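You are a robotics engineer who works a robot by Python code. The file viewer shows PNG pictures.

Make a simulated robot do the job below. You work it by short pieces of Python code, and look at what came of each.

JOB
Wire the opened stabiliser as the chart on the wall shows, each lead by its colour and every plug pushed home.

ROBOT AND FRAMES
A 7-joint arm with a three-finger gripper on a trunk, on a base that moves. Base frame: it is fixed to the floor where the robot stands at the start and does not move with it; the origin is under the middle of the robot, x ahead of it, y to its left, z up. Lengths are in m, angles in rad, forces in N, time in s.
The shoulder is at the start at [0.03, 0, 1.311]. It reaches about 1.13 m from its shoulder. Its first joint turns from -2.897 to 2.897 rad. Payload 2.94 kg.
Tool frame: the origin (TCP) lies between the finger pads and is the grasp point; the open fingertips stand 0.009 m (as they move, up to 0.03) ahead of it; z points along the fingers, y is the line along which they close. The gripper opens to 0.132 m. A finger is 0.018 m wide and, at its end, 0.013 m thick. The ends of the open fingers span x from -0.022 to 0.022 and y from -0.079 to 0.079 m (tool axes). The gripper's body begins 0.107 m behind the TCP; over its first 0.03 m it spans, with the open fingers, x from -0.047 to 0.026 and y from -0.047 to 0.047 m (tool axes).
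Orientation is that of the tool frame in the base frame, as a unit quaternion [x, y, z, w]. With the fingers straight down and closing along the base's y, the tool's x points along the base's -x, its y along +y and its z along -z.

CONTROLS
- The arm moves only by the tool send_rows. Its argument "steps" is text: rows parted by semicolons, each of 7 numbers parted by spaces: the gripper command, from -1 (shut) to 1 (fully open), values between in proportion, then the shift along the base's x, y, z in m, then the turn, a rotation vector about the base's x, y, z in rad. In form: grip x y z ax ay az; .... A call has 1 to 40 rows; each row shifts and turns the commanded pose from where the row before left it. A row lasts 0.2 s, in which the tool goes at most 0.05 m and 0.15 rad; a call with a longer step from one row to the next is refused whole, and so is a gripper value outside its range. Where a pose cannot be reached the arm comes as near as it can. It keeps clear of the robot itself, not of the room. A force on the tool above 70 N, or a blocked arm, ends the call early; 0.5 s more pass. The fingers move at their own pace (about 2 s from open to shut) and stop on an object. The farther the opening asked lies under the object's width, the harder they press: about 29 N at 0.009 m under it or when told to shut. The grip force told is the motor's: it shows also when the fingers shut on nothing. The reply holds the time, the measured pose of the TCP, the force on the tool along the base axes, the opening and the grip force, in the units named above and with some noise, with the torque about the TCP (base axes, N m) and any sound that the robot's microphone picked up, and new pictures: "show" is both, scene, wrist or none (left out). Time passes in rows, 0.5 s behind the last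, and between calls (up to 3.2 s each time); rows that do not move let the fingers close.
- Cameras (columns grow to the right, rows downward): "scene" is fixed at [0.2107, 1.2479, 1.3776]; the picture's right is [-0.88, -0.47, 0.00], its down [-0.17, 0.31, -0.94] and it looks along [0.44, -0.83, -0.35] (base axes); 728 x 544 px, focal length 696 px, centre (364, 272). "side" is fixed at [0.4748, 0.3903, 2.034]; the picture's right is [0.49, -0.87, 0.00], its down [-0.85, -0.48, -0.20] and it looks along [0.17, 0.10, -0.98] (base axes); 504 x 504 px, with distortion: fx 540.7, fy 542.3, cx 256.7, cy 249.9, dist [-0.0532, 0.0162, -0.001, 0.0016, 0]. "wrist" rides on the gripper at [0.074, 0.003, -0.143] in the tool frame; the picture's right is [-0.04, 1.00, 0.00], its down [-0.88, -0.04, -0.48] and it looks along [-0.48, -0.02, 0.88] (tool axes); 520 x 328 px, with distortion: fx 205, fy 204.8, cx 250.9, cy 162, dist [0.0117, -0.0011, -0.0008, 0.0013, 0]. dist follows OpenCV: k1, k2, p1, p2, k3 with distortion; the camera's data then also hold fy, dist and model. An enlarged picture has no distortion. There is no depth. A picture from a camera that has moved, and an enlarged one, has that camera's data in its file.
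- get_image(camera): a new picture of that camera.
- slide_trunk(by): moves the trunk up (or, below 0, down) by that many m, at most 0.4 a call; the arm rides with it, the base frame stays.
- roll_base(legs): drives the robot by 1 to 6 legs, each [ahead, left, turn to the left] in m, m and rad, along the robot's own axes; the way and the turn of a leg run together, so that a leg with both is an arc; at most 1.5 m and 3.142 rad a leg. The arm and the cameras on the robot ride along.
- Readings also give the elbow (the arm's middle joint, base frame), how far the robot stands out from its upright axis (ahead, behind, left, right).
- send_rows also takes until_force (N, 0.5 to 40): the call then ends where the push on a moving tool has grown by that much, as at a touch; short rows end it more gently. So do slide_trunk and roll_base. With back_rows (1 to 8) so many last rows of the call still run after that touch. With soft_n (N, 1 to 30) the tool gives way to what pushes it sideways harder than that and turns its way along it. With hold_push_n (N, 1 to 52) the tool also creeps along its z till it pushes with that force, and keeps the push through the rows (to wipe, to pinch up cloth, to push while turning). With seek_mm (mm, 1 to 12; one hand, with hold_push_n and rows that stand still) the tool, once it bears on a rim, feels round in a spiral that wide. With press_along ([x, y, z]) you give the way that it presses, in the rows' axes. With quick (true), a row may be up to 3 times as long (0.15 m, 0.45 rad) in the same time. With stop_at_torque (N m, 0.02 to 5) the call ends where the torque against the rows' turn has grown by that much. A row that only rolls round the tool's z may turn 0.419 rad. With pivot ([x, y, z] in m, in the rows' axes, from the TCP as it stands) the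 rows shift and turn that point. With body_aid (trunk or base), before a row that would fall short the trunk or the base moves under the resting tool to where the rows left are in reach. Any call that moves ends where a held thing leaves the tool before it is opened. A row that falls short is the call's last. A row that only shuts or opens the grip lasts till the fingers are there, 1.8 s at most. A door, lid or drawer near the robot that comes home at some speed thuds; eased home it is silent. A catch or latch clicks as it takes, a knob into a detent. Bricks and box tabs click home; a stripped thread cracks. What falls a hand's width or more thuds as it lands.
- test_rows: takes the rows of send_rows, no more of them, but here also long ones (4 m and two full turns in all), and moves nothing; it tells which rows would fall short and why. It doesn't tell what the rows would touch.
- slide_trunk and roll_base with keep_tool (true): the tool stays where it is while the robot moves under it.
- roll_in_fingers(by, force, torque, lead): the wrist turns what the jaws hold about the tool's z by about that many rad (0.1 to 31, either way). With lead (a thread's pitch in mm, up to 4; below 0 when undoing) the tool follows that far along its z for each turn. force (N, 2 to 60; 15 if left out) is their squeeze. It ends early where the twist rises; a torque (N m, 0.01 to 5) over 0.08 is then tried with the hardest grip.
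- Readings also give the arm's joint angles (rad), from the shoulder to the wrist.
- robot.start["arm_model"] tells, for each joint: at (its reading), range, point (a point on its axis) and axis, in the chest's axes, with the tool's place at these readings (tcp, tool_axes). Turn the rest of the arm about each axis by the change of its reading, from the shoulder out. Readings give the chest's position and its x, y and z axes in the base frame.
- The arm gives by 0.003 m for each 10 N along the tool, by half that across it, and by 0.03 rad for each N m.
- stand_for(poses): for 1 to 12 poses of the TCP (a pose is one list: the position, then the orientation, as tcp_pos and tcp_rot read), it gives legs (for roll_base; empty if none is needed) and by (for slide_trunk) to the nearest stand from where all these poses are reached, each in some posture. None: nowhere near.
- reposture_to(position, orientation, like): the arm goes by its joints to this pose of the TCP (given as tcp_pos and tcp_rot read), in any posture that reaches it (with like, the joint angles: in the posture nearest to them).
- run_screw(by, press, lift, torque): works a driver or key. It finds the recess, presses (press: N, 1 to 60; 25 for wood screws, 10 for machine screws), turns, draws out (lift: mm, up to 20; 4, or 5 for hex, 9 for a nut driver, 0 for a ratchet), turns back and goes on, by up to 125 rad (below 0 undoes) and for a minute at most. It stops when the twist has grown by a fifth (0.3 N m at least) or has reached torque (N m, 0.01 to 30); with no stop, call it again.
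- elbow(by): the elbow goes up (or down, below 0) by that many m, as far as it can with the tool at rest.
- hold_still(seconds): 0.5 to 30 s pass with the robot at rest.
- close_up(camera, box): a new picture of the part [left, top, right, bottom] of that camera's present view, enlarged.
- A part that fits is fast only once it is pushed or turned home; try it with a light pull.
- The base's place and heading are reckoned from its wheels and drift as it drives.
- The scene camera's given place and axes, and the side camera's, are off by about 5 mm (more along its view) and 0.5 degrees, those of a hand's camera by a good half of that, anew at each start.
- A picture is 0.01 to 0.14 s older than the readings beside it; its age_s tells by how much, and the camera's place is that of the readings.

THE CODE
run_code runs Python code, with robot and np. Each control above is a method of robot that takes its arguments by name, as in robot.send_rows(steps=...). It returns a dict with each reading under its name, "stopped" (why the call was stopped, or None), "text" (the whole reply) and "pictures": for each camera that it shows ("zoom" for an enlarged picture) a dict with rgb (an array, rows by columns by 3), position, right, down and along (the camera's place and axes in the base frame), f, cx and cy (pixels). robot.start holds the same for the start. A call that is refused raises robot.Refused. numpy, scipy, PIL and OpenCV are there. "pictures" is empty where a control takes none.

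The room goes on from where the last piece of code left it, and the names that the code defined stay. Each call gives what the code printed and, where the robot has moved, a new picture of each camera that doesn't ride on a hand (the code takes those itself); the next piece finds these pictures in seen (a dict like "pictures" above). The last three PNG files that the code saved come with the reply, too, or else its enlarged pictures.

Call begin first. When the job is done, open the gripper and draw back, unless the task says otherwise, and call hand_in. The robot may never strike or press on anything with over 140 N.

Request:
begin()

```text
The code runs in /workdir/runs/start0.
time_s: 0.0
tcp_pos: [0.4895, 0.0893, 1.2622]
tcp_rot: [0.0, 1.0, -0.001, -0.002]
ft_force: [0.6, 0.3, 0.4]
ft_torque: [0.01, 0.02, -0.01]
grip_width: 0.1321
finger_force: 0.0
joint angles: [-0.188, 0.005, 0.278, 1.906, 0.0, 0.949, 0.188]
elbow: [0.134, 0.0189, 1.7355]
trunk travel left (down, up): [-0.375, 0.165]
robot x, y, heading: [0.0021, -0.0042, 0.004]
stands out: [0.548, 0.27, 0.293, 0.27]
chest position: [0.004, 0.0024, 1.3092]
chest axes: [[1.0, 0.0, -0.0034], [0.0, 1.0, -0.0015], [0.0034, 0.0015, 1.0]]
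at 0 s; pictures: scene, side
```

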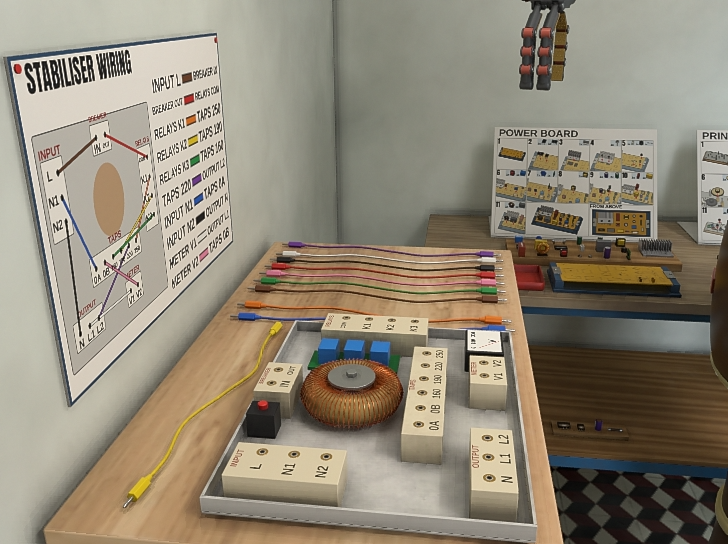

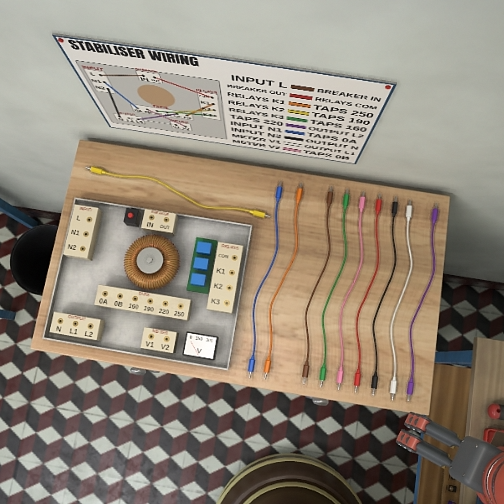

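```python
print(robot.start.keys())
print(robot.start['arm_model'])
for k,v in robot.start['pictures'].items():
    print(k,{a:b for a,b in v.items() if a!='rgb'})
from PIL import Image
def save(p,name):
    Image.fromarray(p['rgb'] if isinstance(p,dict) else p).save(name)
r=robot.close_up(camera='scene',box=[0,20,250,410]); save(r['pictures']['zoom'],'a.png'); print(r['text']); print({a:b for a,b in r['pictures']['zoom'].items() if a!='rgb'}, r['pictures']['zoom']['rgb'].shape)
r=robot.close_up(camera='side',box=[200,50,400,170]); save(r['pictures']['zoom'],'b.png')
r=robot.close_up(camera='side',box=[30,160,270,400]); save(r['pictures']['zoom'],'c.png')
```

```text
dict_keys(['stopped', 'text', 'time_s', 'tcp_pos', 'tcp_rot', 'ft_force', 'ft_torque', 'grip_width', 'finger_force', 'joint angles', 'elbow', 'trunk travel left (down, up)', 'robot x, y, heading', 'stands out', 'chest position', 'chest axes', 'pictures', 'arm_model'])
{'at': [-0.18937, 0.00489, 0.27768, 1.90642, 0.0, 0.95016, 0.18937], 'range': [[-2.86234, 2.86234], [-1.46608, 2.05949], [-0.45379, 1.65806], [0.03491, 2.56563], [-2.86234, 2.86234], [-2.00713, 2.00713], [-3.00197, 3.00197]], 'point': [[0.0261, -0.0017, -0.1768], [0.0255, -0.002, 0.0012], [0.0258, -0.0022, 0.2248], [0.1255, 0.0168, 0.4283], [0.2551, 0.0416, 0.3861], [0.4803, 0.0849, 0.2242], [0.4807, 0.0851, 0.1542]], 'axis': [[0.0034, 0.0015, -1.0], [-0.1882, 0.9821, 0.0009], [-0.1882, 0.9821, 0.0009], [-0.1882, 0.9821, 0.0009], [0.8023, 0.1542, -0.5766], [-0.1882, 0.9821, 0.0009], [0.0057, 0.002, -1.0]], 'slides': [False, False, False, False, False, False, False], 'tcp': [0.4818, 0.0855, -0.0438], 'tool_axes': [[-1.0, 0.0, -0.0057], [0.0, 1.0, 0.002], [0.0057, 0.002, -1.0]]}
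scene {'position': array([0.2107, 1.2479, 1.3776]), 'right': array([-0.8836, -0.4682,  0.    ]), 'down': array([-0.1654,  0.3122, -0.9355]), 'along': array([ 0.438 , -0.8266, -0.3534]), 'f': 696.3, 'cx': 364.0, 'cy': 272.0, 'age_s': 0.039}
wrist {'position': array([0.4174, 0.093 , 1.4039]), 'right': array([ 4.270e-02,  9.991e-01, -5.000e-04]), 'down': array([ 0.8794, -0.0373,  0.4745]), 'along': array([ 0.474 , -0.0207, -0.8802]), 'f': 205.0, 'cx': 250.9, 'cy': 162.0, 'fy': 204.8, 'dist': array([ 0.0117, -0.0011, -0.0008,  0.0013,  0.    ]), 'model': 'radial', 'age_s': 0.038}
side {'position': array([0.4748, 0.3903, 2.034 ]), 'right': array([ 0.4907, -0.8713,  0.    ]), 'down': array([-0.8538, -0.4808, -0.1996]), 'along': array([ 0.1739,  0.098 , -0.9799]), 'f': 540.7, 'cx': 256.7, 'cy': 249.9, 'fy': 542.3, 'dist': array([-0.0532,  0.0162, -0.001 ,  0.0016,  0.    ]), 'model': 'radial', 'age_s': 0.022}
1.39 times; it has an f, cx and cy of its own
{'position': array([0.2107, 1.2479, 1.3776]), 'right': array([-0.8836, -0.4682,  0.    ]), 'down': array([-0.1654,  0.3122, -0.9355]), 'along': array([ 0.438 , -0.8266, -0.3534]), 'f': 971.3, 'cx': 507.7, 'cy': 351.5, 'age_s': 0.039} (544, 728, 3)
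at 0 s; pictures: a.png, b.png, c.png
```

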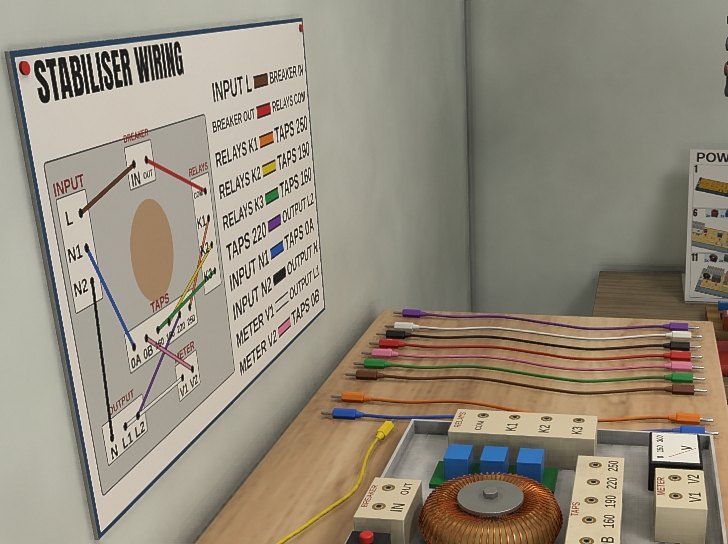

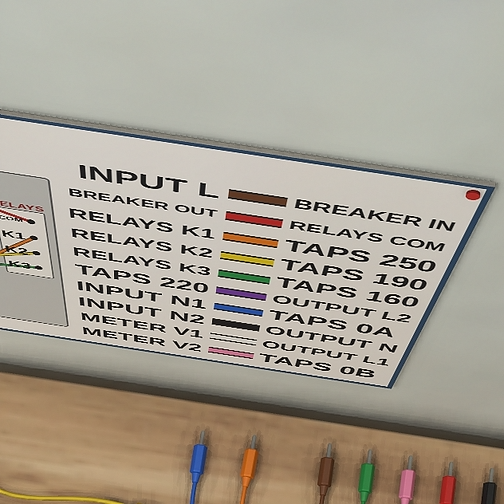

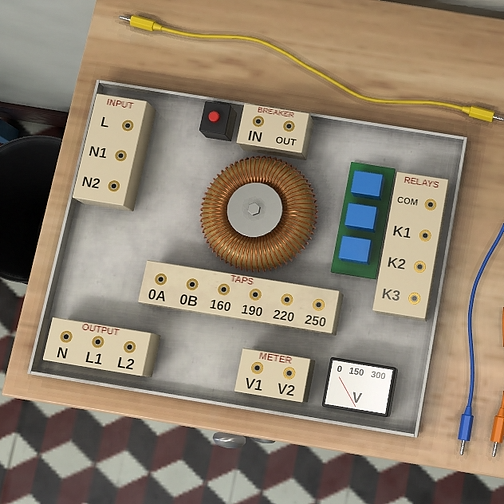

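```python
r=robot.close_up(camera='scene',box=[90,440,210,530]); save(r['pictures']['zoom'],'a.png')
r=robot.close_up(camera='scene',box=[420,235,540,335]); save(r['pictures']['zoom'],'b.png')
r=robot.get_image(camera='wrist'); save(r['pictures']['wrist'],'c.png')
```

```text
at 0 s; pictures: a.png, b.png, c.png
```

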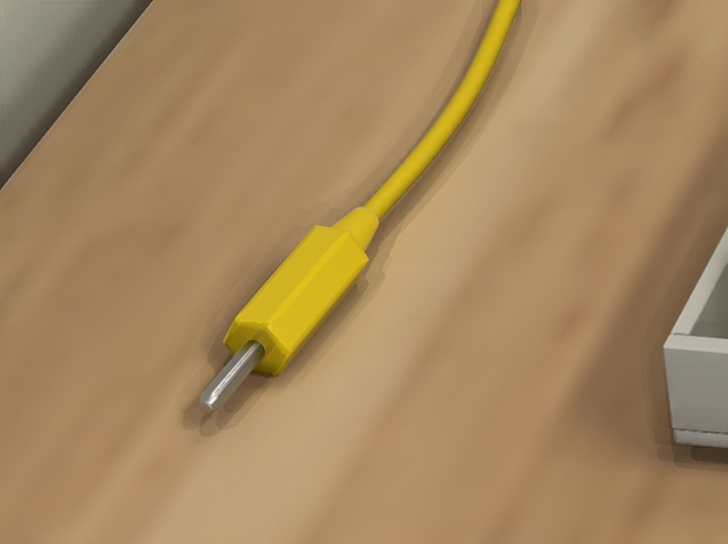

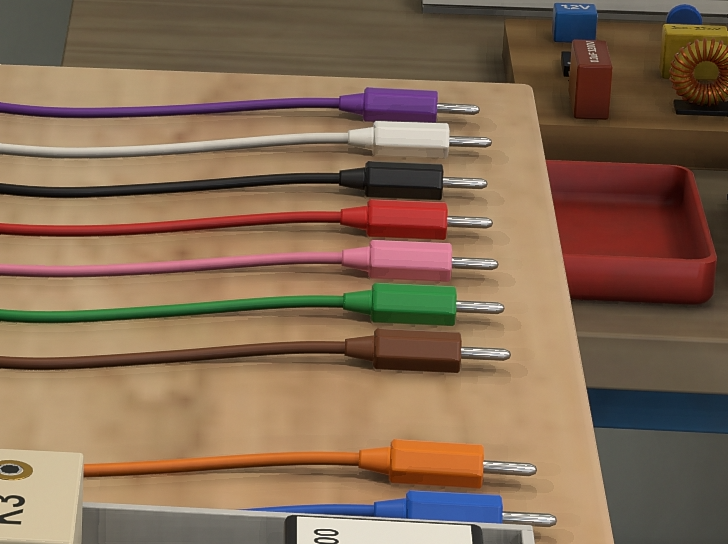

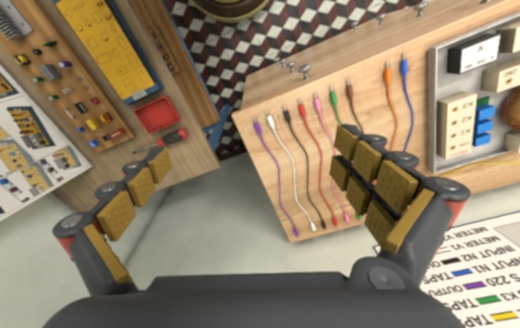

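```python
r=robot.close_up(camera='scene',box=[480,0,620,105]); save(r['pictures']['zoom'],'a.png')
r=robot.close_up(camera='scene',box=[380,330,520,450]); save(r['pictures']['zoom'],'b.png')
r=robot.close_up(camera='side',box=[380,390,504,504]); save(r['pictures']['zoom'],'c.png')
```

```text
at 0 s; pictures: a.png, b.png, c.png
```

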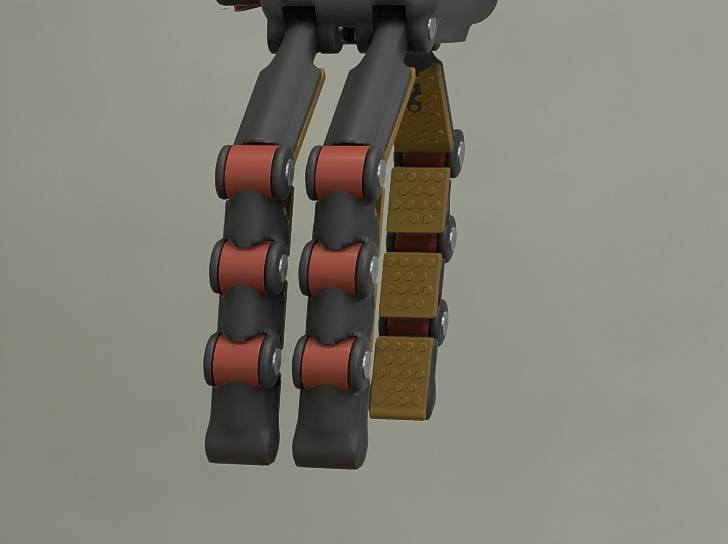

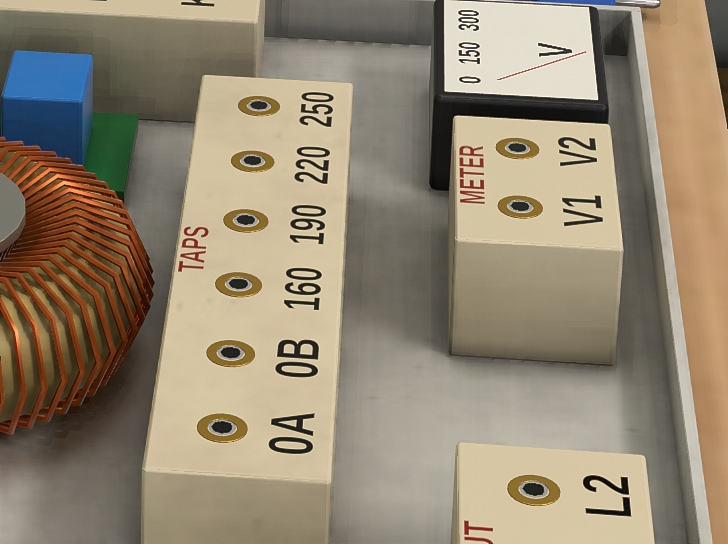

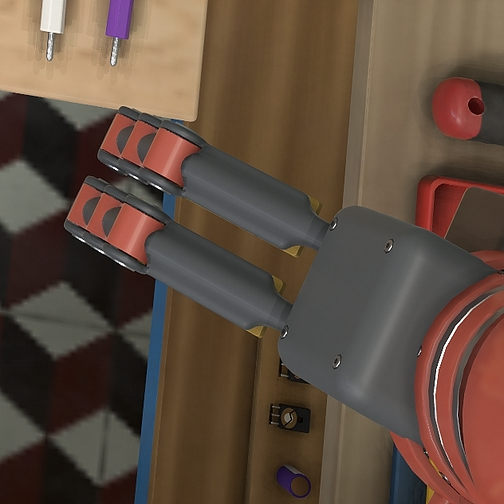

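```python
import cv2
from scipy.spatial.transform import Rotation as Rot
from scipy.optimize import least_squares
np.set_printoptions(precision=4,suppress=True,linewidth=160)
def camK(p):
    K=np.array([[p['f'],0,p['cx']],[0,p.get('fy',p['f']),p['cy']],[0,0,1.]])
    d=np.array(p.get('dist',np.zeros(5)),float)
    R=np.array([p['right'],p['down'],p['along']],float)
    U,_,Vt=np.linalg.svd(R); R=U@Vt
    return K,d,R,np.array(p['position'],float)
def ray(p,uv):
    K,d,R,c=camK(p)
    x=cv2.undistortPoints(np.array([[uv]],float),K,d)[0,0]
    v=R.T@np.array([x[0],x[1],1.]); return c,v/np.linalg.norm(v)
def proj(p,X):
    K,d,R,c=camK(p)
    X=np.atleast_2d(np.array(X,float))
    uv,_=cv2.projectPoints((X-c)@R.T,np.zeros(3),np.zeros(3),K,d)
    return uv[:,0] if len(X)>1 else uv[0,0]
def onz(p,uv,z):
    c,v=ray(p,uv); return c+v*(z-c[2])/v[2]
def tri(rays):
    A=np.zeros((3,3));b=np.zeros(3)
    for c,v in rays:
        M=np.eye(3)-np.outer(v,v);A+=M;b+=M@c
    X=np.linalg.solve(A,b)
    return X,[float(np.linalg.norm(np.cross(X-c,v))) for c,v in rays]
SC=robot.start['pictures']['scene']; SD=robot.start['pictures']['side']
sc={'L':(262,452),'N1':(294,454.5),'N2':(326,457),'IN':(272,383.5),'OUT':(278,369),'COM':(347,318),'K1':(369,319.5),'K2':(392,320.5),'K3':(415,321.5),
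'0A':(418.5,424),'0B':(420.5,408),'160':(422,393),'190':(424,378.5),'220':(425.5,365.5),'250':(427,353),'V1':(484.5,375.5),'V2':(483.5,362.5),'L2':(487.5,438),'L1':(488.5,457),'N':(489.5,478)}
sdz={'L':(127,125),'N1':(120.5,155),'N2':(114,186),'IN':(258,121),'OUT':(289,126),'COM':(430,204),'K1':(425,235),'K2':(419.5,266),'K3':(414,298),
'0A':(161,279),'0B':(192,284),'160':(223.5,289),'190':(255,294),'220':(287,299.5),'250':(318.5,304.5),'V1':(257,368),'V2':(289,373),'L2':(129.5,347),'L1':(97.5,342),'N':(66,336.5)}
zc=robot.close_up(camera='side',box=[30,160,270,400])['pictures']['zoom']
S0={}
for k in sc:
    X,e=tri([ray(SC,sc[k]),ray(zc,sdz[k])]); S0[k]=X; print(k,X,np.round(e,4))
for n,a,b in [('tbl near-left',(46,532),(79,139)),('far right',(510,248),(428,415)),('farleft',(274,242),(449,196)),('chart tl',(5,56),(53,34)),('chart bl',(70,407),(83,119)),('chart br',(233,243),(357,163)),('chart tr',(217,33),(397,83))]:
    print(n,tri([ray(SC,a),ray(SD,b)]))
```

```text
L [0.5475 0.815  0.997 ] [0.0012 0.0012]
N1 [0.5196 0.8044 0.9969] [0.0013 0.0013]
N2 [0.4916 0.7936 0.9967] [0.001 0.001]
IN [0.612  0.7076 0.9972] [0.0017 0.0017]
OUT [0.6228 0.6792 0.9983] [0.001 0.001]
COM [0.622  0.5236 0.9991] [0.002 0.002]
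K1 [0.5945 0.5133 0.9985] [0.0017 0.0017]
K2 [0.5663 0.503  0.999 ] [0.0019 0.0019]
K3 [0.5382 0.4927 0.9994] [0.0018 0.0018]
0A [0.4386 0.7067 0.9979] [0.0013 0.0013]
0B [0.4487 0.6791 0.9979] [0.0014 0.0014]
160 [0.4591 0.6511 0.9979] [0.0014 0.0014]
190 [0.4692 0.623  0.9987] [0.0017 0.0017]
220 [0.4795 0.5946 0.9986] [0.0016 0.0016]
250 [0.4897 0.5666 0.9992] [0.0017 0.0017]
V1 [0.4125 0.5859 0.9989] [0.0015 0.0015]
V2 [0.4231 0.5581 0.9992] [0.0015 0.0015]
L2 [0.3713 0.6982 0.9979] [0.0014 0.0014]
L1 [0.3609 0.7263 0.9979] [0.0013 0.0013]
N [0.3507 0.7545 0.9975] [0.0014 0.0014]
tbl near-left (array([0.6876, 0.948 , 0.9517]), [0.003562393133345065, 0.0035623931333448565])
far right (array([0.5427, 0.0535, 0.9674]), [0.001965478833128259, 0.0019654788331283264])
farleft (array([0.9606, 0.2045, 0.9587]), [0.0010193101076918598, 0.001019310107692009])
chart tl (array([0.7298, 0.8725, 1.3424]), [0.0007185998626657819, 0.000718599862665902])
chart bl (array([0.699 , 0.9045, 1.0539]), [0.012189336119688894, 0.012189336119688983])
chart br (array([0.9007, 0.4031, 1.0245]), [0.0025415495265462044, 0.002541549526546396])
chart tr (array([0.8993, 0.4047, 1.3452]), [0.00044460574021720973, 0.0004446057402178341])
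at 0 s; pictures: 011_zoom.png
```

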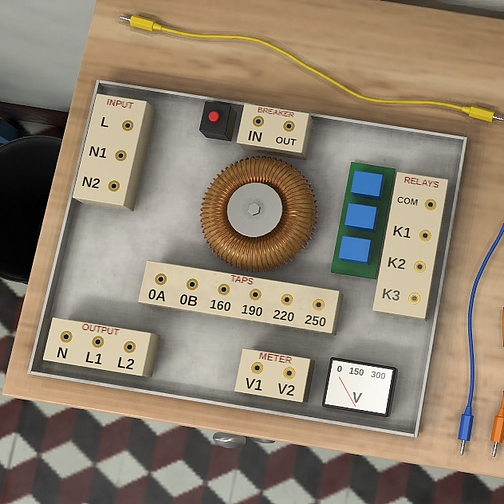

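```python
import time
P=np.array([S0[k] for k in ['0A','0B','160','190','220','250']]); d=P[0]-P[-1]; print(np.degrees(np.arctan2(-d[0],d[1])))
d=S0['COM']-S0['K3']; print(np.degrees(np.arctan2(d[1],d[0])))
d=S0['N']-S0['V2']; print(np.degrees(np.arctan2(-d[0],d[1])))
def g_of(w): return 2*w/0.132-1
r=robot.send_rows(steps=f"{g_of(0.013):.4f} 0 0 0 0 0 0;{g_of(0.013):.4f} 0 0 0 0 0 0",show='wrist'); print(r['text'])
save(r['pictures']['wrist'],'c.png')
r=robot.close_up(camera='scene',box=[480,10,620,115]); save(r['pictures']['zoom'],'a.png'); zf=r['pictures']['zoom']
r=robot.close_up(camera='side',box=[80,155,130,205]); save(r['pictures']['zoom'],'b.png'); zy=r['pictures']['zoom']
```

```text
20.054536901432392
20.270742245964822
20.23988259093317
time_s: 2.9
tcp_pos: [0.4898, 0.0878, 1.2626]
tcp_rot: [0.0, 1.0, -0.002, -0.002]
ft_force: [1.2, 0.2, 0.2]
mean force: [-0.06, -0.09, 0.11]
ft_torque: [0.03, 0.0, -0.01]
grip_width: 0.013
finger_force: 0.0
joint angles: [-0.188, 0.002, 0.278, 1.908, -0.003, 0.955, 0.19]
elbow: [0.1302, 0.0173, 1.7373]
joints allow a turn about the tool's z of: [2.793, -3.142]
trunk travel left (down, up): [-0.375, 0.165]
robot x, y, heading: [0.0021, -0.0042, 0.004]
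stands out: [0.547, 0.27, 0.293, 0.27]
chest position: [0.0038, 0.0023, 1.3092]
chest axes: [[1.0, 0.0, -0.0033], [0.0, 1.0, -0.0014], [0.0033, 0.0014, 1.0]]
at 3 s; pictures: scene, side, c.png, a.png, b.png
```

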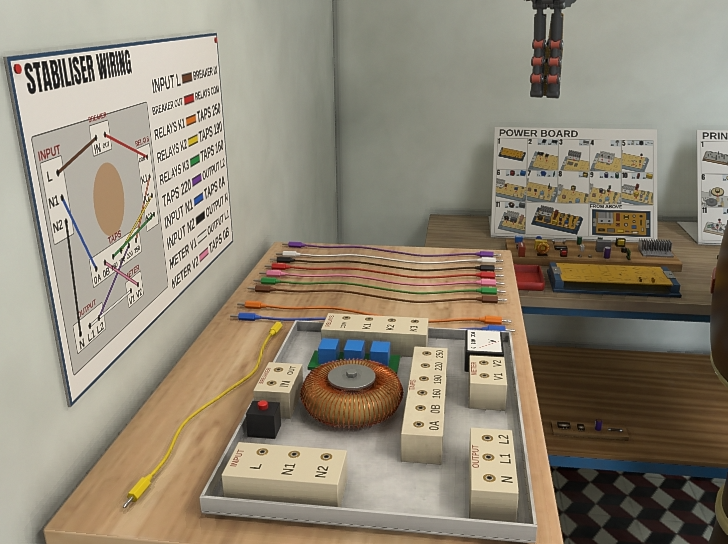

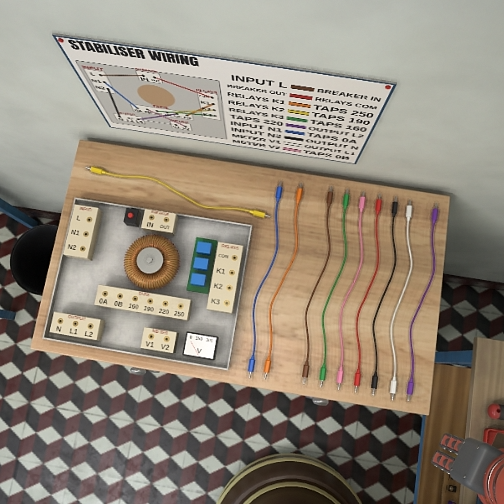

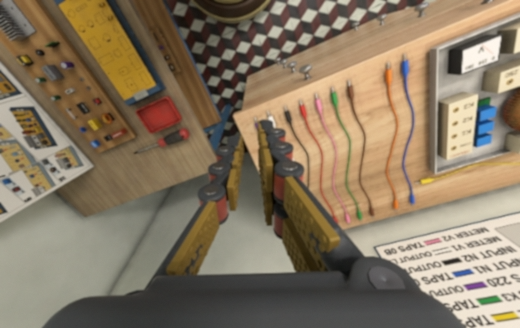

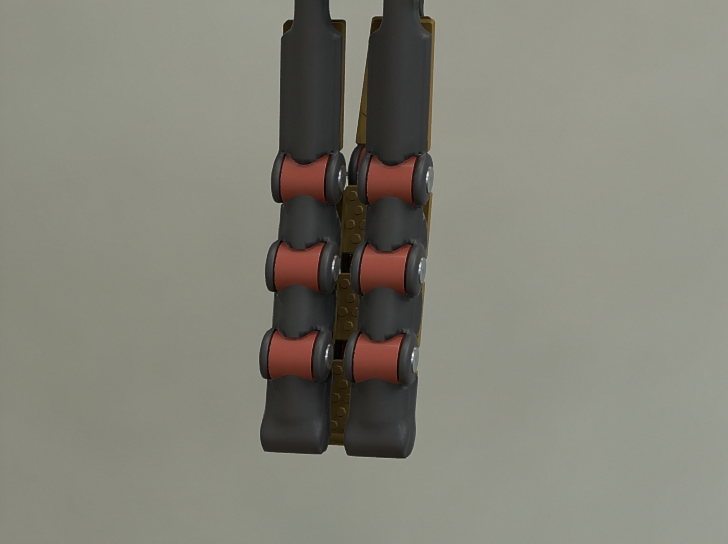

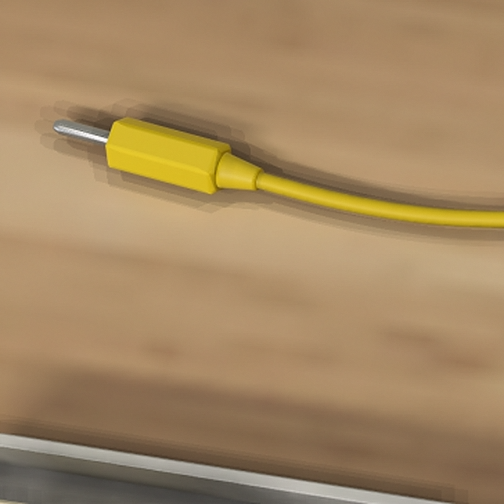

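```python
A=np.radians(20.2)
U=np.array([np.cos(A),np.sin(A),0]);V=np.array([-np.sin(A),np.cos(A),0]);Z=np.array([0,0,1.])
RT=np.array([U,V,Z]).T   # table->base
def T(X): return np.array(X)@RT
def B(t): return RT@np.array(t,float)
for k in S0: print(k,T(S0[k]))
zs=robot.close_up(camera='scene',box=[90,440,210,530])['pictures']['zoom']
for n,a,b in [('tip',(205,407),(55,126)),('front',(254,349),(110,141)),('relief end',(371,213),(259,180))]:
    X,e=tri([ray(zs,a),ray(zy,b)]);print(n,T(X),e)
print('body rear',T(onz(zy,(223,170),0.965)),'front',T(onz(zy,(110,141),0.965)),'tip',T(onz(zy,(55,126),0.965)),'relief',T(onz(zy,(259,180),0.965)))
print('w',np.linalg.norm(onz(zy,(175,132),0.965)-onz(zy,(163,180),0.965)))
# fingertips
for uv in [(262,452),(325,453),(347,455),(410,457)]:
    c,v=ray(zf,uv); X=c+v*(0.0878+0.012-c[1])/v[1]; print(X-np.array([0.4898, 0.0878, 1.2626]))
r=robot.close_up(camera='scene',box=[190,440,330,544]); save(r['pictures']['zoom'],'a.png'); z1=r['pictures']['zoom']
r=robot.close_up(camera='scene',box=[420,440,560,544]); save(r['pictures']['zoom'],'b.png'); z2=r['pictures']['zoom']
r=robot.close_up(camera='side',box=[150,210,310,390]); save(r['pictures']['zoom'],'c.png'); z3=r['pictures']['zoom']
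```

```text
L [0.7953 0.5758 0.997 ]
N1 [0.7654 0.5755 0.9969]
N2 [0.7354 0.575  0.9967]
IN [0.8187 0.4528 0.9972]
OUT [0.819  0.4224 0.9983]
COM [0.7645 0.2766 0.9991]
K1 [0.7351 0.2764 0.9985]
K2 [0.7052 0.2765 0.999 ]
K3 [0.6752 0.2765 0.9994]
0A [0.6556 0.5118 0.9979]
0B [0.6555 0.4824 0.9979]
160 [0.6557 0.4526 0.9979]
190 [0.6555 0.4226 0.9987]
220 [0.6553 0.3924 0.9986]
250 [0.6553 0.3627 0.9992]
V1 [0.5895 0.4074 0.9989]
V2 [0.5898 0.3776 0.9992]
L2 [0.5896 0.527  0.9979]
L1 [0.5895 0.5571 0.9979]
N [0.5896 0.587  0.9975]
tip [0.9122 0.622  0.9594] [0.0012615777833794026, 0.0012615777833790702]
front [0.9104 0.6094 0.9602] [0.0013839288758347576, 0.0013839288758351307]
relief end [0.9066 0.5762 0.9606] [0.001626220640630425, 0.0016262206406304526]
body rear [0.9078 0.5832 0.965 ] front [0.9103 0.608  0.965 ] tip [0.9117 0.6202 0.965 ] relief [0.9069 0.5752 0.965 ]
w 0.0107894491609008
[ 0.024   0.012  -0.0189]
[ 0.0043  0.012  -0.0181]
[-0.0026  0.012  -0.0184]
[-0.0219  0.012  -0.0179]
at 3 s; pictures: a.png, b.png, c.png
```

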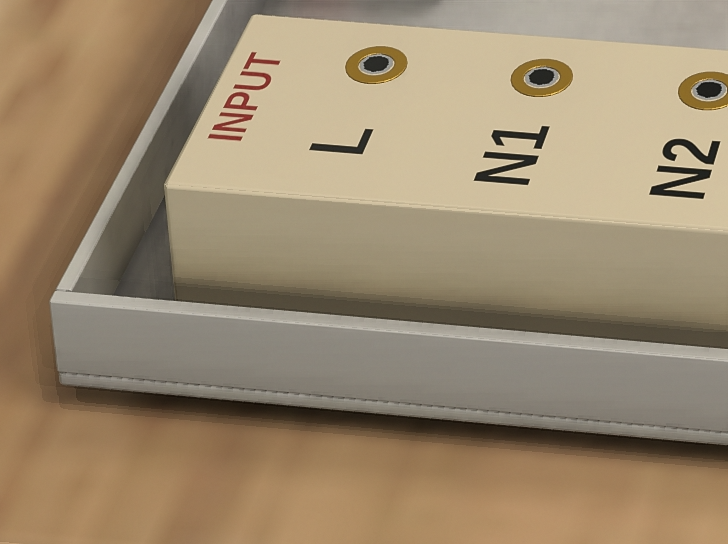

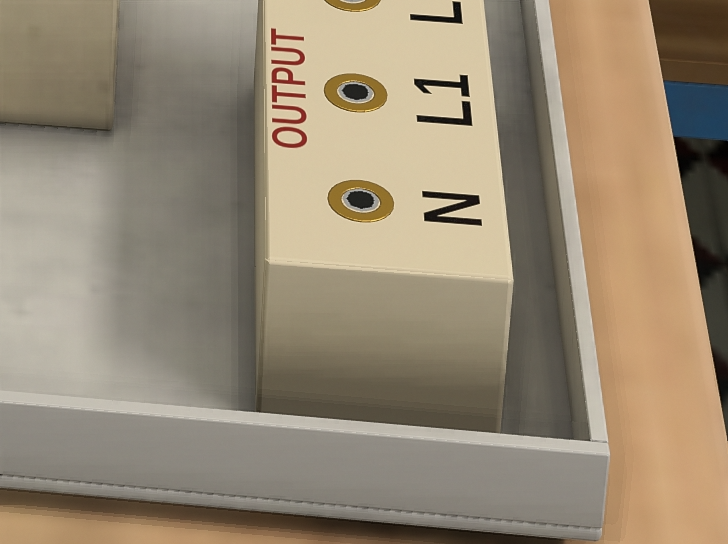

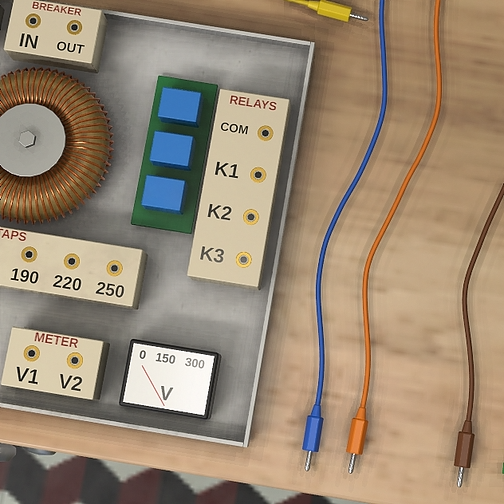

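```python
def onplane(p,uv,n,dd):
    c,v=ray(p,uv); n=np.array(n); return c+v*(dd-c@n)/(v@n)
X,e=tri([ray(z1,(57,294)),ray(zc,(97,81))]);print('BL top',T(X),e)
v0=T(X)[1]
for uv in [(52,302),(59,373),(60,384)]: print(T(onplane(z1,uv,V,v0+0.001)))
X,e=tri([ray(z2,(600,446)),ray(zc,(29,372))]);print('FL top',T(X),e)
v0=T(X)[1]
for uv in [(608,456),(601,528),(600,541)]: print(T(onplane(z2,uv,V,v0+0.001)))
for uv in [(312,44),(246,444)]: print('right wall',T(onz(z3,uv,0.98)))
zp=robot.close_up(camera='scene',box=[420,235,540,335])['pictures']['zoom']
X,e=tri([ray(zp,(536,469)),ray(z3,(352,473))]);print('orange tip',T(X),e)
v0=T(X)[1]
for n,uv in [('tip',(537,469)),('front',(483,467)),('rear',(390,460)),('relief',(360,458)),('top',(440,442)),('bot',(440,486)),('pin t',(505,461)),('pin b',(505,474)),('cab t',(340,452)),('cab b',(340,464))]: print(n,T(onplane(zp,uv,V,v0)))
r=robot.close_up(camera='side',box=[235,330,335,410]); save(r['pictures']['zoom'],'a.png'); z4=r['pictures']['zoom']
r=robot.close_up(camera='side',box=[330,340,430,420]); save(r['pictures']['zoom'],'b.png'); z5=r['pictures']['zoom']
r=robot.close_up(camera='scene',box=[470,300,520,337]); save(r['pictures']['zoom'],'c.png'); z6=r['pictures']['zoom']
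```

```text
BL top [0.8382 0.6212 0.9791] [0.0008968444452044015, 0.0008968444452044806]
[0.8379 0.6222 0.978 ]
[0.8379 0.6222 0.9633]
[0.838  0.6222 0.961 ]
FL top [0.5523 0.6202 0.9794] [0.0014365231962585611, 0.0014365231962585661]
[0.5496 0.6212 0.9784]
[0.5495 0.6212 0.9641]
[0.5494 0.6212 0.9615]
right wall [0.8393 0.2554 0.98  ]
right wall [0.5548 0.2544 0.98  ]
orange tip [0.5444 0.1799 0.9637] [0.002377825239012967, 0.002377825239013109]
tip [0.5418 0.1799 0.9637]
front [0.5556 0.1799 0.9634]
rear [0.5796 0.1799 0.9639]
relief [0.5874 0.1799 0.964 ]
top [0.5671 0.1799 0.9698]
bot [0.5663 0.1799 0.9572]
pin t [0.5501 0.1799 0.9654]
pin b [0.5498 0.1799 0.9617]
cab t [0.5926 0.1799 0.9654]
cab b [0.5924 0.1799 0.962 ]
at 3 s; pictures: a.png, b.png, c.png
```

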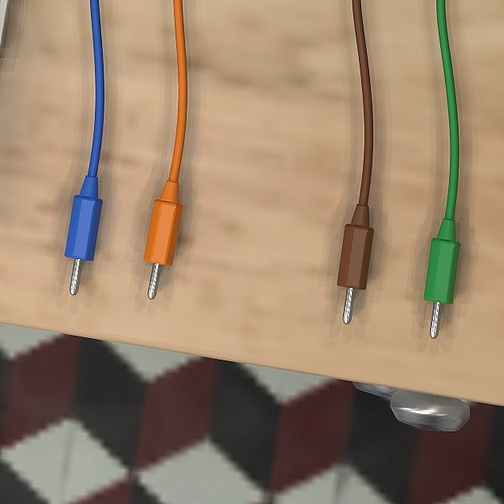

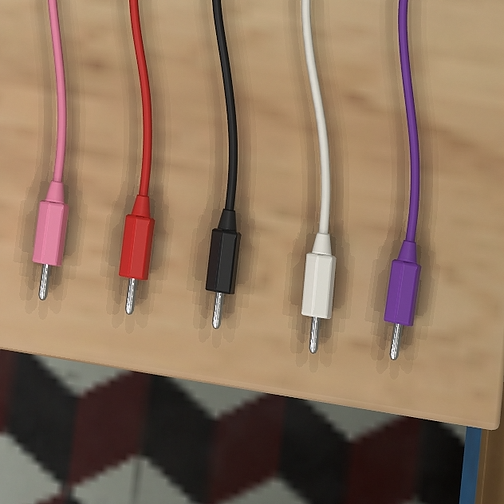

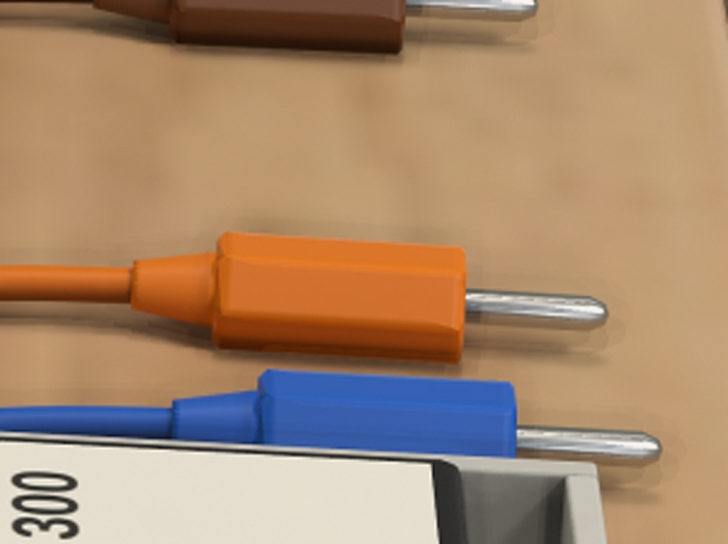

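```python
am=robot.start['arm_model']
q0=np.array(am['at']);rng=np.array(am['range']);PT=np.array(am['point']);AX=np.array(am['axis']);AX/=np.linalg.norm(AX,axis=1)[:,None]
tcp0=np.array(am['tcp']);R0=np.array(am['tool_axes']).T
u_,_,v_=np.linalg.svd(R0);R0=u_@v_
def fk(q):
    R=np.eye(3);t=np.zeros(3);pts=[]
    for i in range(7):
        Ri=Rot.from_rotvec(AX[i]*(q[i]-q0[i])).as_matrix()
        pts.append(R@PT[i]+t)
        t=R@(PT[i]-Ri@PT[i])+t;R=R@Ri
    return R@tcp0+t,R@R0,np.array(pts)
def ik(p,R,qi):
    def f(q):
        a,b,_=fk(q);return np.r_[(a-p)*5,Rot.from_matrix(b@R.T).as_rotvec(),0.003*(q-qi)]
    s=least_squares(f,np.clip(qi,rng[:,0]+1e-3,rng[:,1]-1e-3),bounds=(rng[:,0],rng[:,1]))
    return s.x,np.linalg.norm(s.fun[:6])
def ori(yaw,phi=0):
    # table frame: yaw = direction of tool x (deg from u), phi = tilt, hand leaning to -x
    a=np.array([np.cos(np.radians(yaw)),np.sin(np.radians(yaw)),0]);ph=np.radians(phi)
    z=a*np.sin(ph)-Z*np.cos(ph);x=a*np.cos(ph)+Z*np.sin(ph)
    return np.array([x,np.cross(z,x),z]).T
def path_test(stand,zc_,poses,qi):
    out=[]
    q=qi.copy()
    for p,R in poses:
        q,e=ik(np.array(p)-np.array([stand[0],stand[1],zc_]),R,q); out.append((q.copy(),e))
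    return out
for stand in [(0.1,0.3),(0.15,0.5),(0.15,0.1)]:
  print(stand)
  ps=[((0.567,0.2,0.98),ori(180))]+[((0.6,0.255,1.0),ori(y)) for y in (135,90,45,20)]+[((0.6,0.255,1.0),ori(0,ph)) for ph in (0,20,40,60,80)]
  for q,e in path_test(stand,1.31,ps,q0): print(q.round(2),round(e,3))
  ps=[((0.567,0.2,0.98),ori(180))]+[((0.6,0.255,1.0),ori(y)) for y in (225,270,315,340)]+[((0.6,0.255,1.0),ori(0,ph)) for ph in (0,20,40,60,80)]
  print()
  for q,e in path_test(stand,1.31,ps,q0): print(q.round(2),round(e,3))
def quat(Rt): return Rot.from_matrix(RT@Rt).as_quat()
poses=[list(B(p))+list(quat(R)) for p,R in [((0.6,0.255,1.0),ori(0,80)),((0.795,0.576,1.03),ori(180)),((0.567,-0.1,0.98),ori(180)),((0.91,0.5,0.98),ori(90))]]
print(robot.stand_for(poses=poses))
```

```text
(0.1, 0.3)
[ 0.22  0.34  0.59  1.88 -0.01  0.34 -0.21] 0.0
[ 0.09  0.34  0.56  1.84 -0.    0.41  0.7 ] 0.0
[ 0.09  0.34  0.56  1.84 -0.    0.41  1.48] 0.0
[ 0.09  0.34  0.56  1.84 -0.    0.41  2.27] 0.0
[ 0.09  0.34  0.56  1.84 -0.    0.41  2.71] 0.0
[ 0.1   0.71 -0.12  2.22  0.04  0.33  3.  ] 0.015
[ 0.11 -0.14  1.17  1.7   0.49  0.08  2.55] 0.0
[ 0.08 -0.56  1.66  1.62  0.07 -0.27  3.  ] 0.068
[ 0.08 -0.35  1.66  1.7   0.02 -0.91  3.  ] 0.12
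[ 0.21  1.07  0.37  2.32 -0.23 -2.01  3.  ] 0.004

[ 0.22  0.34  0.59  1.88 -0.01  0.34 -0.21] 0.0
[ 0.09  0.34  0.55  1.84 -0.    0.41 -0.87] 0.0
[ 0.09  0.34  0.55  1.84 -0.    0.41 -1.66] 0.0
[ 0.09  0.34  0.55  1.84 -0.    0.41 -2.44] 0.0
[ 0.09  0.34  0.55  1.84 -0.    0.41 -2.88] 0.0
[ 0.06  0.74 -0.18  2.27 -0.19  0.31 -3.  ] 0.06
[ 0.11  0.33  0.48  2.13 -0.25 -0.15 -3.  ] 0.0
[ 0.14 -0.44  1.54  1.69 -0.27 -0.35 -3.  ] 0.0
[ 0.24 -0.36  1.66  1.69 -0.33 -0.87 -3.  ] 0.077
[ 0.18  0.03  1.66  1.57 -0.16 -1.49 -3.  ] 0.165
(0.15, 0.5)
[ 0.65  0.41  0.54  1.8  -0.01  0.4  -0.64] 0.0
[ 0.52  0.37  0.53  1.82 -0.01  0.43  0.27] 0.0
[ 0.52  0.37  0.53  1.82 -0.01  0.43  1.06] 0.0
[ 0.52  0.37  0.54  1.82 -0.01  0.43  1.84] 0.0
[ 0.52  0.37  0.54  1.82 -0.01  0.43  2.28] 0.0
[ 0.52  0.37  0.54  1.81 -0.01  0.43  2.63] 0.0
[ 0.63 -0.21  1.32  1.51  0.73  0.3   1.83] 0.0
[ 0.77 -0.45  1.66  1.47  1.71  0.46  0.78] 0.0
[ 0.9  -0.26  1.66  1.5   2.1   0.91  0.24] 0.0
[0.99 0.08 1.66 1.36 2.14 1.37 0.04] 0.0

[ 0.65  0.41  0.54  1.8  -0.01  0.4  -0.64] 0.0
[ 0.52  0.37  0.53  1.82 -0.01  0.43 -1.3 ] 0.0
[ 0.52  0.37  0.53  1.82 -0.01  0.42 -2.08] 0.0
[ 0.52  0.37  0.53  1.82 -0.01  0.42 -2.87] 0.0
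[ 0.47  0.75 -0.18  2.24 -0.26  0.32 -3.  ] 0.084
[ 0.45  0.74 -0.18  2.31 -0.58  0.22 -3.  ] 0.158
[ 0.63  0.71 -0.16  2.42 -1.09 -0.23 -2.66] 0.0
[ 0.77  0.21  0.81  2.   -0.88 -0.61 -3.  ] 0.0
[ 0.9  -0.09  1.46  1.62 -0.98 -0.96 -3.  ] 0.0
[ 1.01  0.05  1.66  1.35 -1.06 -1.33 -3.  ] 0.075
(0.15, 0.1)
[-0.25  0.25  0.65  1.98 -0.    0.27  0.26] 0.0
[-0.35  0.29  0.59  1.88 -0.    0.38  1.14] 0.0
[-0.35  0.29  0.59  1.88 -0.    0.38  1.93] 0.0
[-0.35  0.29  0.59  1.88 -0.    0.38  2.71] 0.0
[-0.33  0.71 -0.17  2.32  0.12  0.28  3.  ] 0.035
[-0.3   0.71 -0.18  2.37  0.43  0.21  3.  ] 0.107
[-0.44  0.67 -0.13  2.51  0.59 -0.27  2.99] 0.0
[-0.56 -0.08  1.14  1.94  0.67 -0.58  3.  ] 0.0
[-0.69 -0.35  1.66  1.69  0.78 -0.93  3.  ] 0.021
[-0.82 -0.04  1.66  1.53  0.9  -1.33  3.  ] 0.173

[-0.25  0.25  0.65  1.98 -0.    0.27  0.26] 0.0
[-0.35  0.29  0.59  1.88 -0.    0.38 -0.43] 0.0
[-0.35  0.29  0.59  1.89 -0.    0.38 -1.22] 0.0
[-0.35  0.29  0.59  1.89 -0.    0.38 -2.  ] 0.0
[-0.35  0.29  0.59  1.89 -0.    0.38 -2.44] 0.0
[-0.35  0.29  0.59  1.89 -0.    0.38 -2.79] 0.0
[-0.44 -0.39  1.45  1.57 -0.66  0.24 -2.08] 0.0
[-0.56 -0.58  1.66  1.65 -2.09  0.4  -0.57] 0.0
[-0.69 -0.34  1.66  1.69 -2.4   0.95 -0.1 ] 0.0
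[-0.78  0.06  1.66  1.54 -2.38  1.47  0.08] 0.0
{'stopped': None, 'text': 'legs: [[0.0, 0.525, 0.0]]\nby: 0.0', 'legs': [[0.0, 0.525, 0.0]], 'by': 0.0, 'pictures': {}}
at 3 s; pictures: scene, side
```

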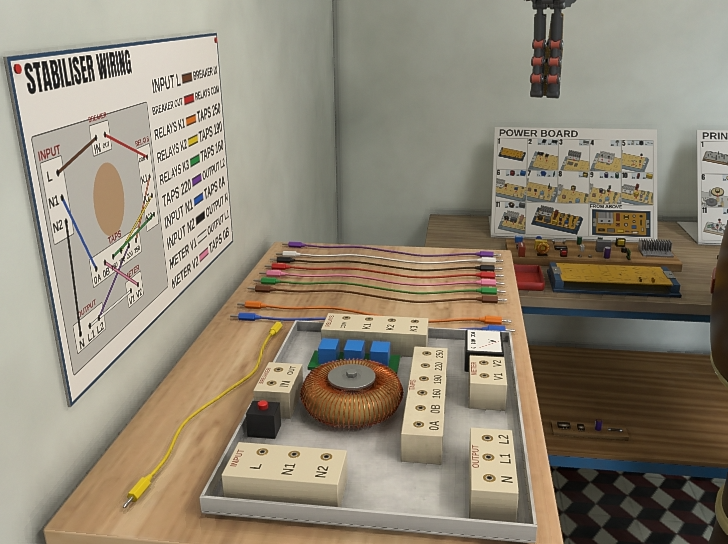

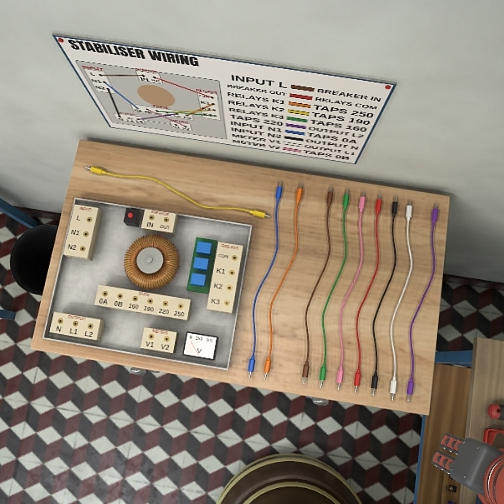

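```python
for stand in [(0.15,0.55),(0.12,0.62),(0.18,0.62)]:
 for zc_ in (1.10,1.2,1.31):
  print(stand,zc_)
  ps=[((0.567,0.2,0.98),ori(180))]+[((0.6,0.255,1.0),ori(y)) for y in (135,90,45,20)]+[((0.6,0.255,1.0),ori(0,ph)) for ph in range(0,81,10)]
  o=path_test(stand,zc_,ps,q0)
  for i in (5,7,9,11,13): print('  ',o[i][0].round(2),round(o[i][1],3))
  for p in [(0.567,-0.1,0.98),(0.59,0.587,1.03),(0.59,0.587,1.35),(0.567,-0.1,1.35),(0.92,0.1,0.98)]:
      (q,e),=path_test(stand,zc_,[(p,ori(180))],q0); print('     ',p,q.round(2),round(e,3))
```

```text
(0.15, 0.55) 1.1
   [ 0.6   0.16  0.31  1.8  -0.    0.87  2.54] 0.0
   [ 0.72 -0.02  0.43  1.95  0.43  0.56  2.08] 0.0
   [ 0.86 -0.31  0.84  1.88  1.18  0.55  1.29] 0.0
   [ 0.99 -0.49  1.2   1.79  1.68  0.81  0.75] 0.0
   [ 1.07 -0.47  1.44  1.69  1.94  1.19  0.45] 0.0
      (0.567, -0.1, 0.98) [ 1.03  0.8   0.09  1.08 -0.    1.18 -1.02] 0.0
      (0.59, 0.587, 1.03) [-0.09 -0.08  0.32  2.04 -0.    0.87  0.1 ] 0.0
      (0.59, 0.587, 1.35) [-0.1  -0.08  0.01  1.58 -0.    1.64  0.1 ] 0.0
      (0.567, -0.1, 1.35) [ 1.02  0.95 -0.18  0.28 -0.    1.96 -1.03] 0.167
      (0.92, 0.1, 0.98) [ 0.54  1.4  -0.18  0.28 -0.    1.6  -0.54] 0.046
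(0.15, 0.55) 1.2
   [ 0.6   0.26  0.41  1.81 -0.01  0.66  2.54] 0.0
   [0.72 0.02 0.68 1.86 0.62 0.39 1.87] 0.0
   [ 0.86 -0.41  1.29  1.63  1.35  0.52  1.1 ] 0.0
   [ 0.99 -0.57  1.64  1.51  1.75  0.82  0.65] 0.0
   [ 1.07 -0.31  1.66  1.46  1.99  1.24  0.31] 0.0
      (0.567, -0.1, 0.98) [ 1.03  0.87  0.14  1.11 -0.    1.02 -1.02] 0.0
      (0.59, 0.587, 1.03) [-0.09  0.02  0.44  2.06 -0.    0.63  0.1 ] 0.0
      (0.59, 0.587, 1.35) [-0.1  -0.13  0.1   1.78 -0.    1.4   0.1 ] 0.0
      (0.567, -0.1, 1.35) [ 1.03  1.   -0.16  0.4  -0.    1.91 -1.03] 0.0
      (0.92, 0.1, 0.98) [ 0.54  1.52 -0.18  0.29 -0.    1.51 -0.54] 0.013
(0.15, 0.55) 1.31
   [ 0.6   0.42  0.5   1.76 -0.01  0.47  2.54] 0.0
   [ 0.72 -0.01  1.12  1.56  0.82  0.31  1.65] 0.0
   [ 0.86 -0.37  1.66  1.33  1.53  0.51  0.89] 0.0
   [ 0.99 -0.2   1.66  1.37  1.96  0.9   0.34] 0.0
   [1.07 0.11 1.66 1.24 2.04 1.33 0.12] 0.0
      (0.567, -0.1, 0.98) [ 1.03  1.01  0.17  1.08 -0.    0.88 -1.02] 0.0
      (0.59, 0.587, 1.03) [-0.09  0.18  0.58  2.   -0.    0.38  0.1 ] 0.0
      (0.59, 0.587, 1.35) [-0.09 -0.14  0.2   1.94 -0.    1.14  0.1 ] 0.0
      (0.567, -0.1, 1.35) [ 1.03  0.79 -0.03  0.88 -0.    1.51 -1.03] 0.0
      (0.92, 0.1, 0.98) [ 0.54  1.64 -0.18  0.29 -0.    1.38 -0.54] 0.016
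(0.12, 0.62) 1.1
   [ 0.67  0.31  0.26  1.63 -0.    0.94  2.47] 0.0
   [0.78 0.14 0.37 1.79 0.42 0.63 2.04] 0.0
   [ 0.91 -0.07  0.7   1.77  1.14  0.59  1.29] 0.0
   [ 1.02 -0.19  1.    1.7   1.67  0.83  0.74] 0.0
   [ 1.09 -0.13  1.19  1.61  1.93  1.2   0.44] 0.0
      (0.567, -0.1, 0.98) [ 1.04  1.13 -0.06  0.65 -0.    1.42 -1.04] 0.0
      (0.59, 0.587, 1.03) [ 0.07 -0.02  0.31  1.96 -0.    0.89 -0.07] 0.0
      (0.59, 0.587, 1.35) [ 0.07 -0.01  0.01  1.51 -0.    1.64 -0.07] 0.0
      (0.567, -0.1, 1.35) [ 1.04  0.98 -0.18  0.28 -0.    1.77 -1.04] 0.363
      (0.92, 0.1, 0.98) [ 0.59  1.41 -0.18  0.28 -0.    1.44 -0.59] 0.232
(0.12, 0.62) 1.2
   [ 0.67  0.41  0.35  1.64 -0.    0.75  2.47] 0.0
   [0.79 0.21 0.54 1.74 0.56 0.46 1.87] 0.0
   [ 0.91 -0.09  1.05  1.57  1.33  0.55  1.07] 0.0
   [ 1.02 -0.18  1.35  1.44  1.76  0.85  0.61] 0.0
   [ 1.09 -0.07  1.51  1.3   1.96  1.22  0.37] 0.0
      (0.567, -0.1, 0.98) [ 1.04  1.17 -0.02  0.73 -0.    1.25 -1.04] 0.0
      (0.59, 0.587, 1.03) [ 0.07  0.08  0.42  1.99 -0.    0.65 -0.07] 0.0
      (0.59, 0.587, 1.35) [ 0.07 -0.07  0.1   1.71 -0.    1.4  -0.07] 0.0
      (0.567, -0.1, 1.35) [ 1.04  1.09 -0.18  0.28 -0.    1.79 -1.04] 0.205
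      (0.92, 0.1, 0.98) [ 0.59  1.52 -0.18  0.28 -0.    1.36 -0.59] 0.201
(0.12, 0.62) 1.31
   [ 0.67  0.55  0.42  1.6  -0.01  0.57  2.47] 0.0
   [0.79 0.26 0.84 1.53 0.76 0.35 1.65] 0.0
   [ 0.91 -0.07  1.45  1.22  1.45  0.53  0.93] 0.0
   [ 1.02 -0.06  1.66  1.1   1.82  0.86  0.51] 0.0
   [1.09 0.2  1.66 0.98 1.98 1.26 0.28] 0.0
      (0.567, -0.1, 0.98) [ 1.04  1.3   0.    0.71 -0.    1.12 -1.04] 0.0
      (0.59, 0.587, 1.03) [ 0.07  0.24  0.55  1.94 -0.    0.42 -0.07] 0.0
      (0.59, 0.587, 1.35) [ 0.07 -0.07  0.2   1.87 -0.    1.14 -0.07] 0.0
      (0.567, -0.1, 1.35) [ 1.04  1.21 -0.18  0.28 -0.    1.78 -1.04] 0.066
      (0.92, 0.1, 0.98) [ 0.59  1.65 -0.18  0.28 -0.    1.23 -0.59] 0.205
(0.18, 0.62) 1.1
   [ 0.74  0.21  0.3   1.75 -0.    0.89  2.4 ] 0.0
   [0.87 0.05 0.4  1.88 0.46 0.63 1.92] 0.0
   [ 1.02 -0.14  0.7   1.86  1.14  0.64  1.19] 0.0
   [ 1.15 -0.21  0.96  1.81  1.59  0.91  0.69] 0.0
   [ 1.23 -0.13  1.14  1.72  1.82  1.27  0.41] 0.0
      (0.567, -0.1, 0.98) [ 1.1   0.98  0.    0.85 -0.    1.31 -1.1 ] 0.0
      (0.59, 0.587, 1.03) [ 0.08 -0.15  0.32  2.11 -0.    0.86 -0.08] 0.0
      (0.59, 0.587, 1.35) [ 0.08 -0.15  0.02  1.64 -0.    1.64 -0.08] 0.0
      (0.567, -0.1, 1.35) [ 1.1   0.97 -0.18  0.28 -0.    1.85 -1.1 ] 0.289
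      (0.92, 0.1, 0.98) [ 0.63  1.4  -0.18  0.28 -0.    1.57 -0.63] 0.086
(0.18, 0.62) 1.2
   [ 0.74  0.31  0.39  1.76 -0.01  0.69  2.4 ] 0.0
   [0.88 0.11 0.61 1.82 0.62 0.46 1.73] 0.0
   [ 1.02 -0.16  1.07  1.66  1.32  0.6   0.97] 0.0
   [ 1.15 -0.21  1.33  1.55  1.68  0.92  0.56] 0.0
   [ 1.23 -0.09  1.48  1.4   1.84  1.29  0.33] 0.0
      (0.567, -0.1, 0.98) [ 1.1   1.04  0.05  0.9  -0.    1.15 -1.1 ] 0.0
      (0.59, 0.587, 1.03) [ 0.08 -0.04  0.45  2.13 -0.    0.61 -0.08] 0.0
      (0.59, 0.587, 1.35) [ 0.08 -0.2   0.1   1.85 -0.    1.4  -0.08] 0.0
      (0.567, -0.1, 1.35) [ 1.1   1.08 -0.18  0.28 -0.    1.86 -1.1 ] 0.126
      (0.92, 0.1, 0.98) [ 0.63  1.52 -0.18  0.28 -0.    1.48 -0.63] 0.053
(0.18, 0.62) 1.31
   [ 0.74  0.46  0.48  1.71 -0.01  0.5   2.4 ] 0.0
   [0.88 0.13 0.97 1.57 0.82 0.36 1.5 ] 0.0
   [ 1.02 -0.17  1.49  1.31  1.43  0.58  0.84] 0.0
   [ 1.15 -0.12  1.66  1.2   1.73  0.93  0.46] 0.0
   [1.23 0.16 1.66 1.07 1.86 1.31 0.24] 0.0
      (0.567, -0.1, 0.98) [ 1.1   1.17  0.08  0.88 -0.    1.02 -1.1 ] 0.0
      (0.59, 0.587, 1.03) [ 0.08  0.12  0.61  2.07 -0.01  0.35 -0.08] 0.0
      (0.59, 0.587, 1.35) [ 0.08 -0.21  0.2   2.01 -0.    1.14 -0.08] 0.0
      (0.567, -0.1, 1.35) [ 1.1   1.08 -0.14  0.49 -0.    1.72 -1.1 ] 0.0
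      (0.92, 0.1, 0.98) [ 0.63  1.65 -0.18  0.28 -0.    1.35 -0.63] 0.057
at 3 s; pictures: none, as the robot has not moved
```

```python
r=robot.roll_base(legs=[[-0.01,0.553,0]]); print(r['text'])
```

```text
time_s: 6.6
tcp_pos: [0.4745, 0.6355, 1.2639]
tcp_rot: [-0.005, 1.0, -0.002, -0.001]
ft_force: [0.0, 0.6, 0.8]
ft_torque: [-0.03, 0.03, 0.02]
grip_width: 0.013
finger_force: 0.0
joint angles: [-0.187, 0.0, 0.278, 1.909, -0.003, 0.955, 0.188]
elbow: [0.1146, 0.5653, 1.7361]
trunk travel left (down, up): [-0.375, 0.165]
robot x, y, heading: [-0.0146, 0.5405, 0.013]
stands out: [0.546, 0.27, 0.292, 0.27]
chest position: [-0.0095, 0.5464, 1.3106]
chest axes: [[0.9999, 0.0114, -0.0034], [-0.0114, 0.9999, -0.0009], [0.0034, 0.001, 1.0]]
at 7 s; pictures: scene, side
```

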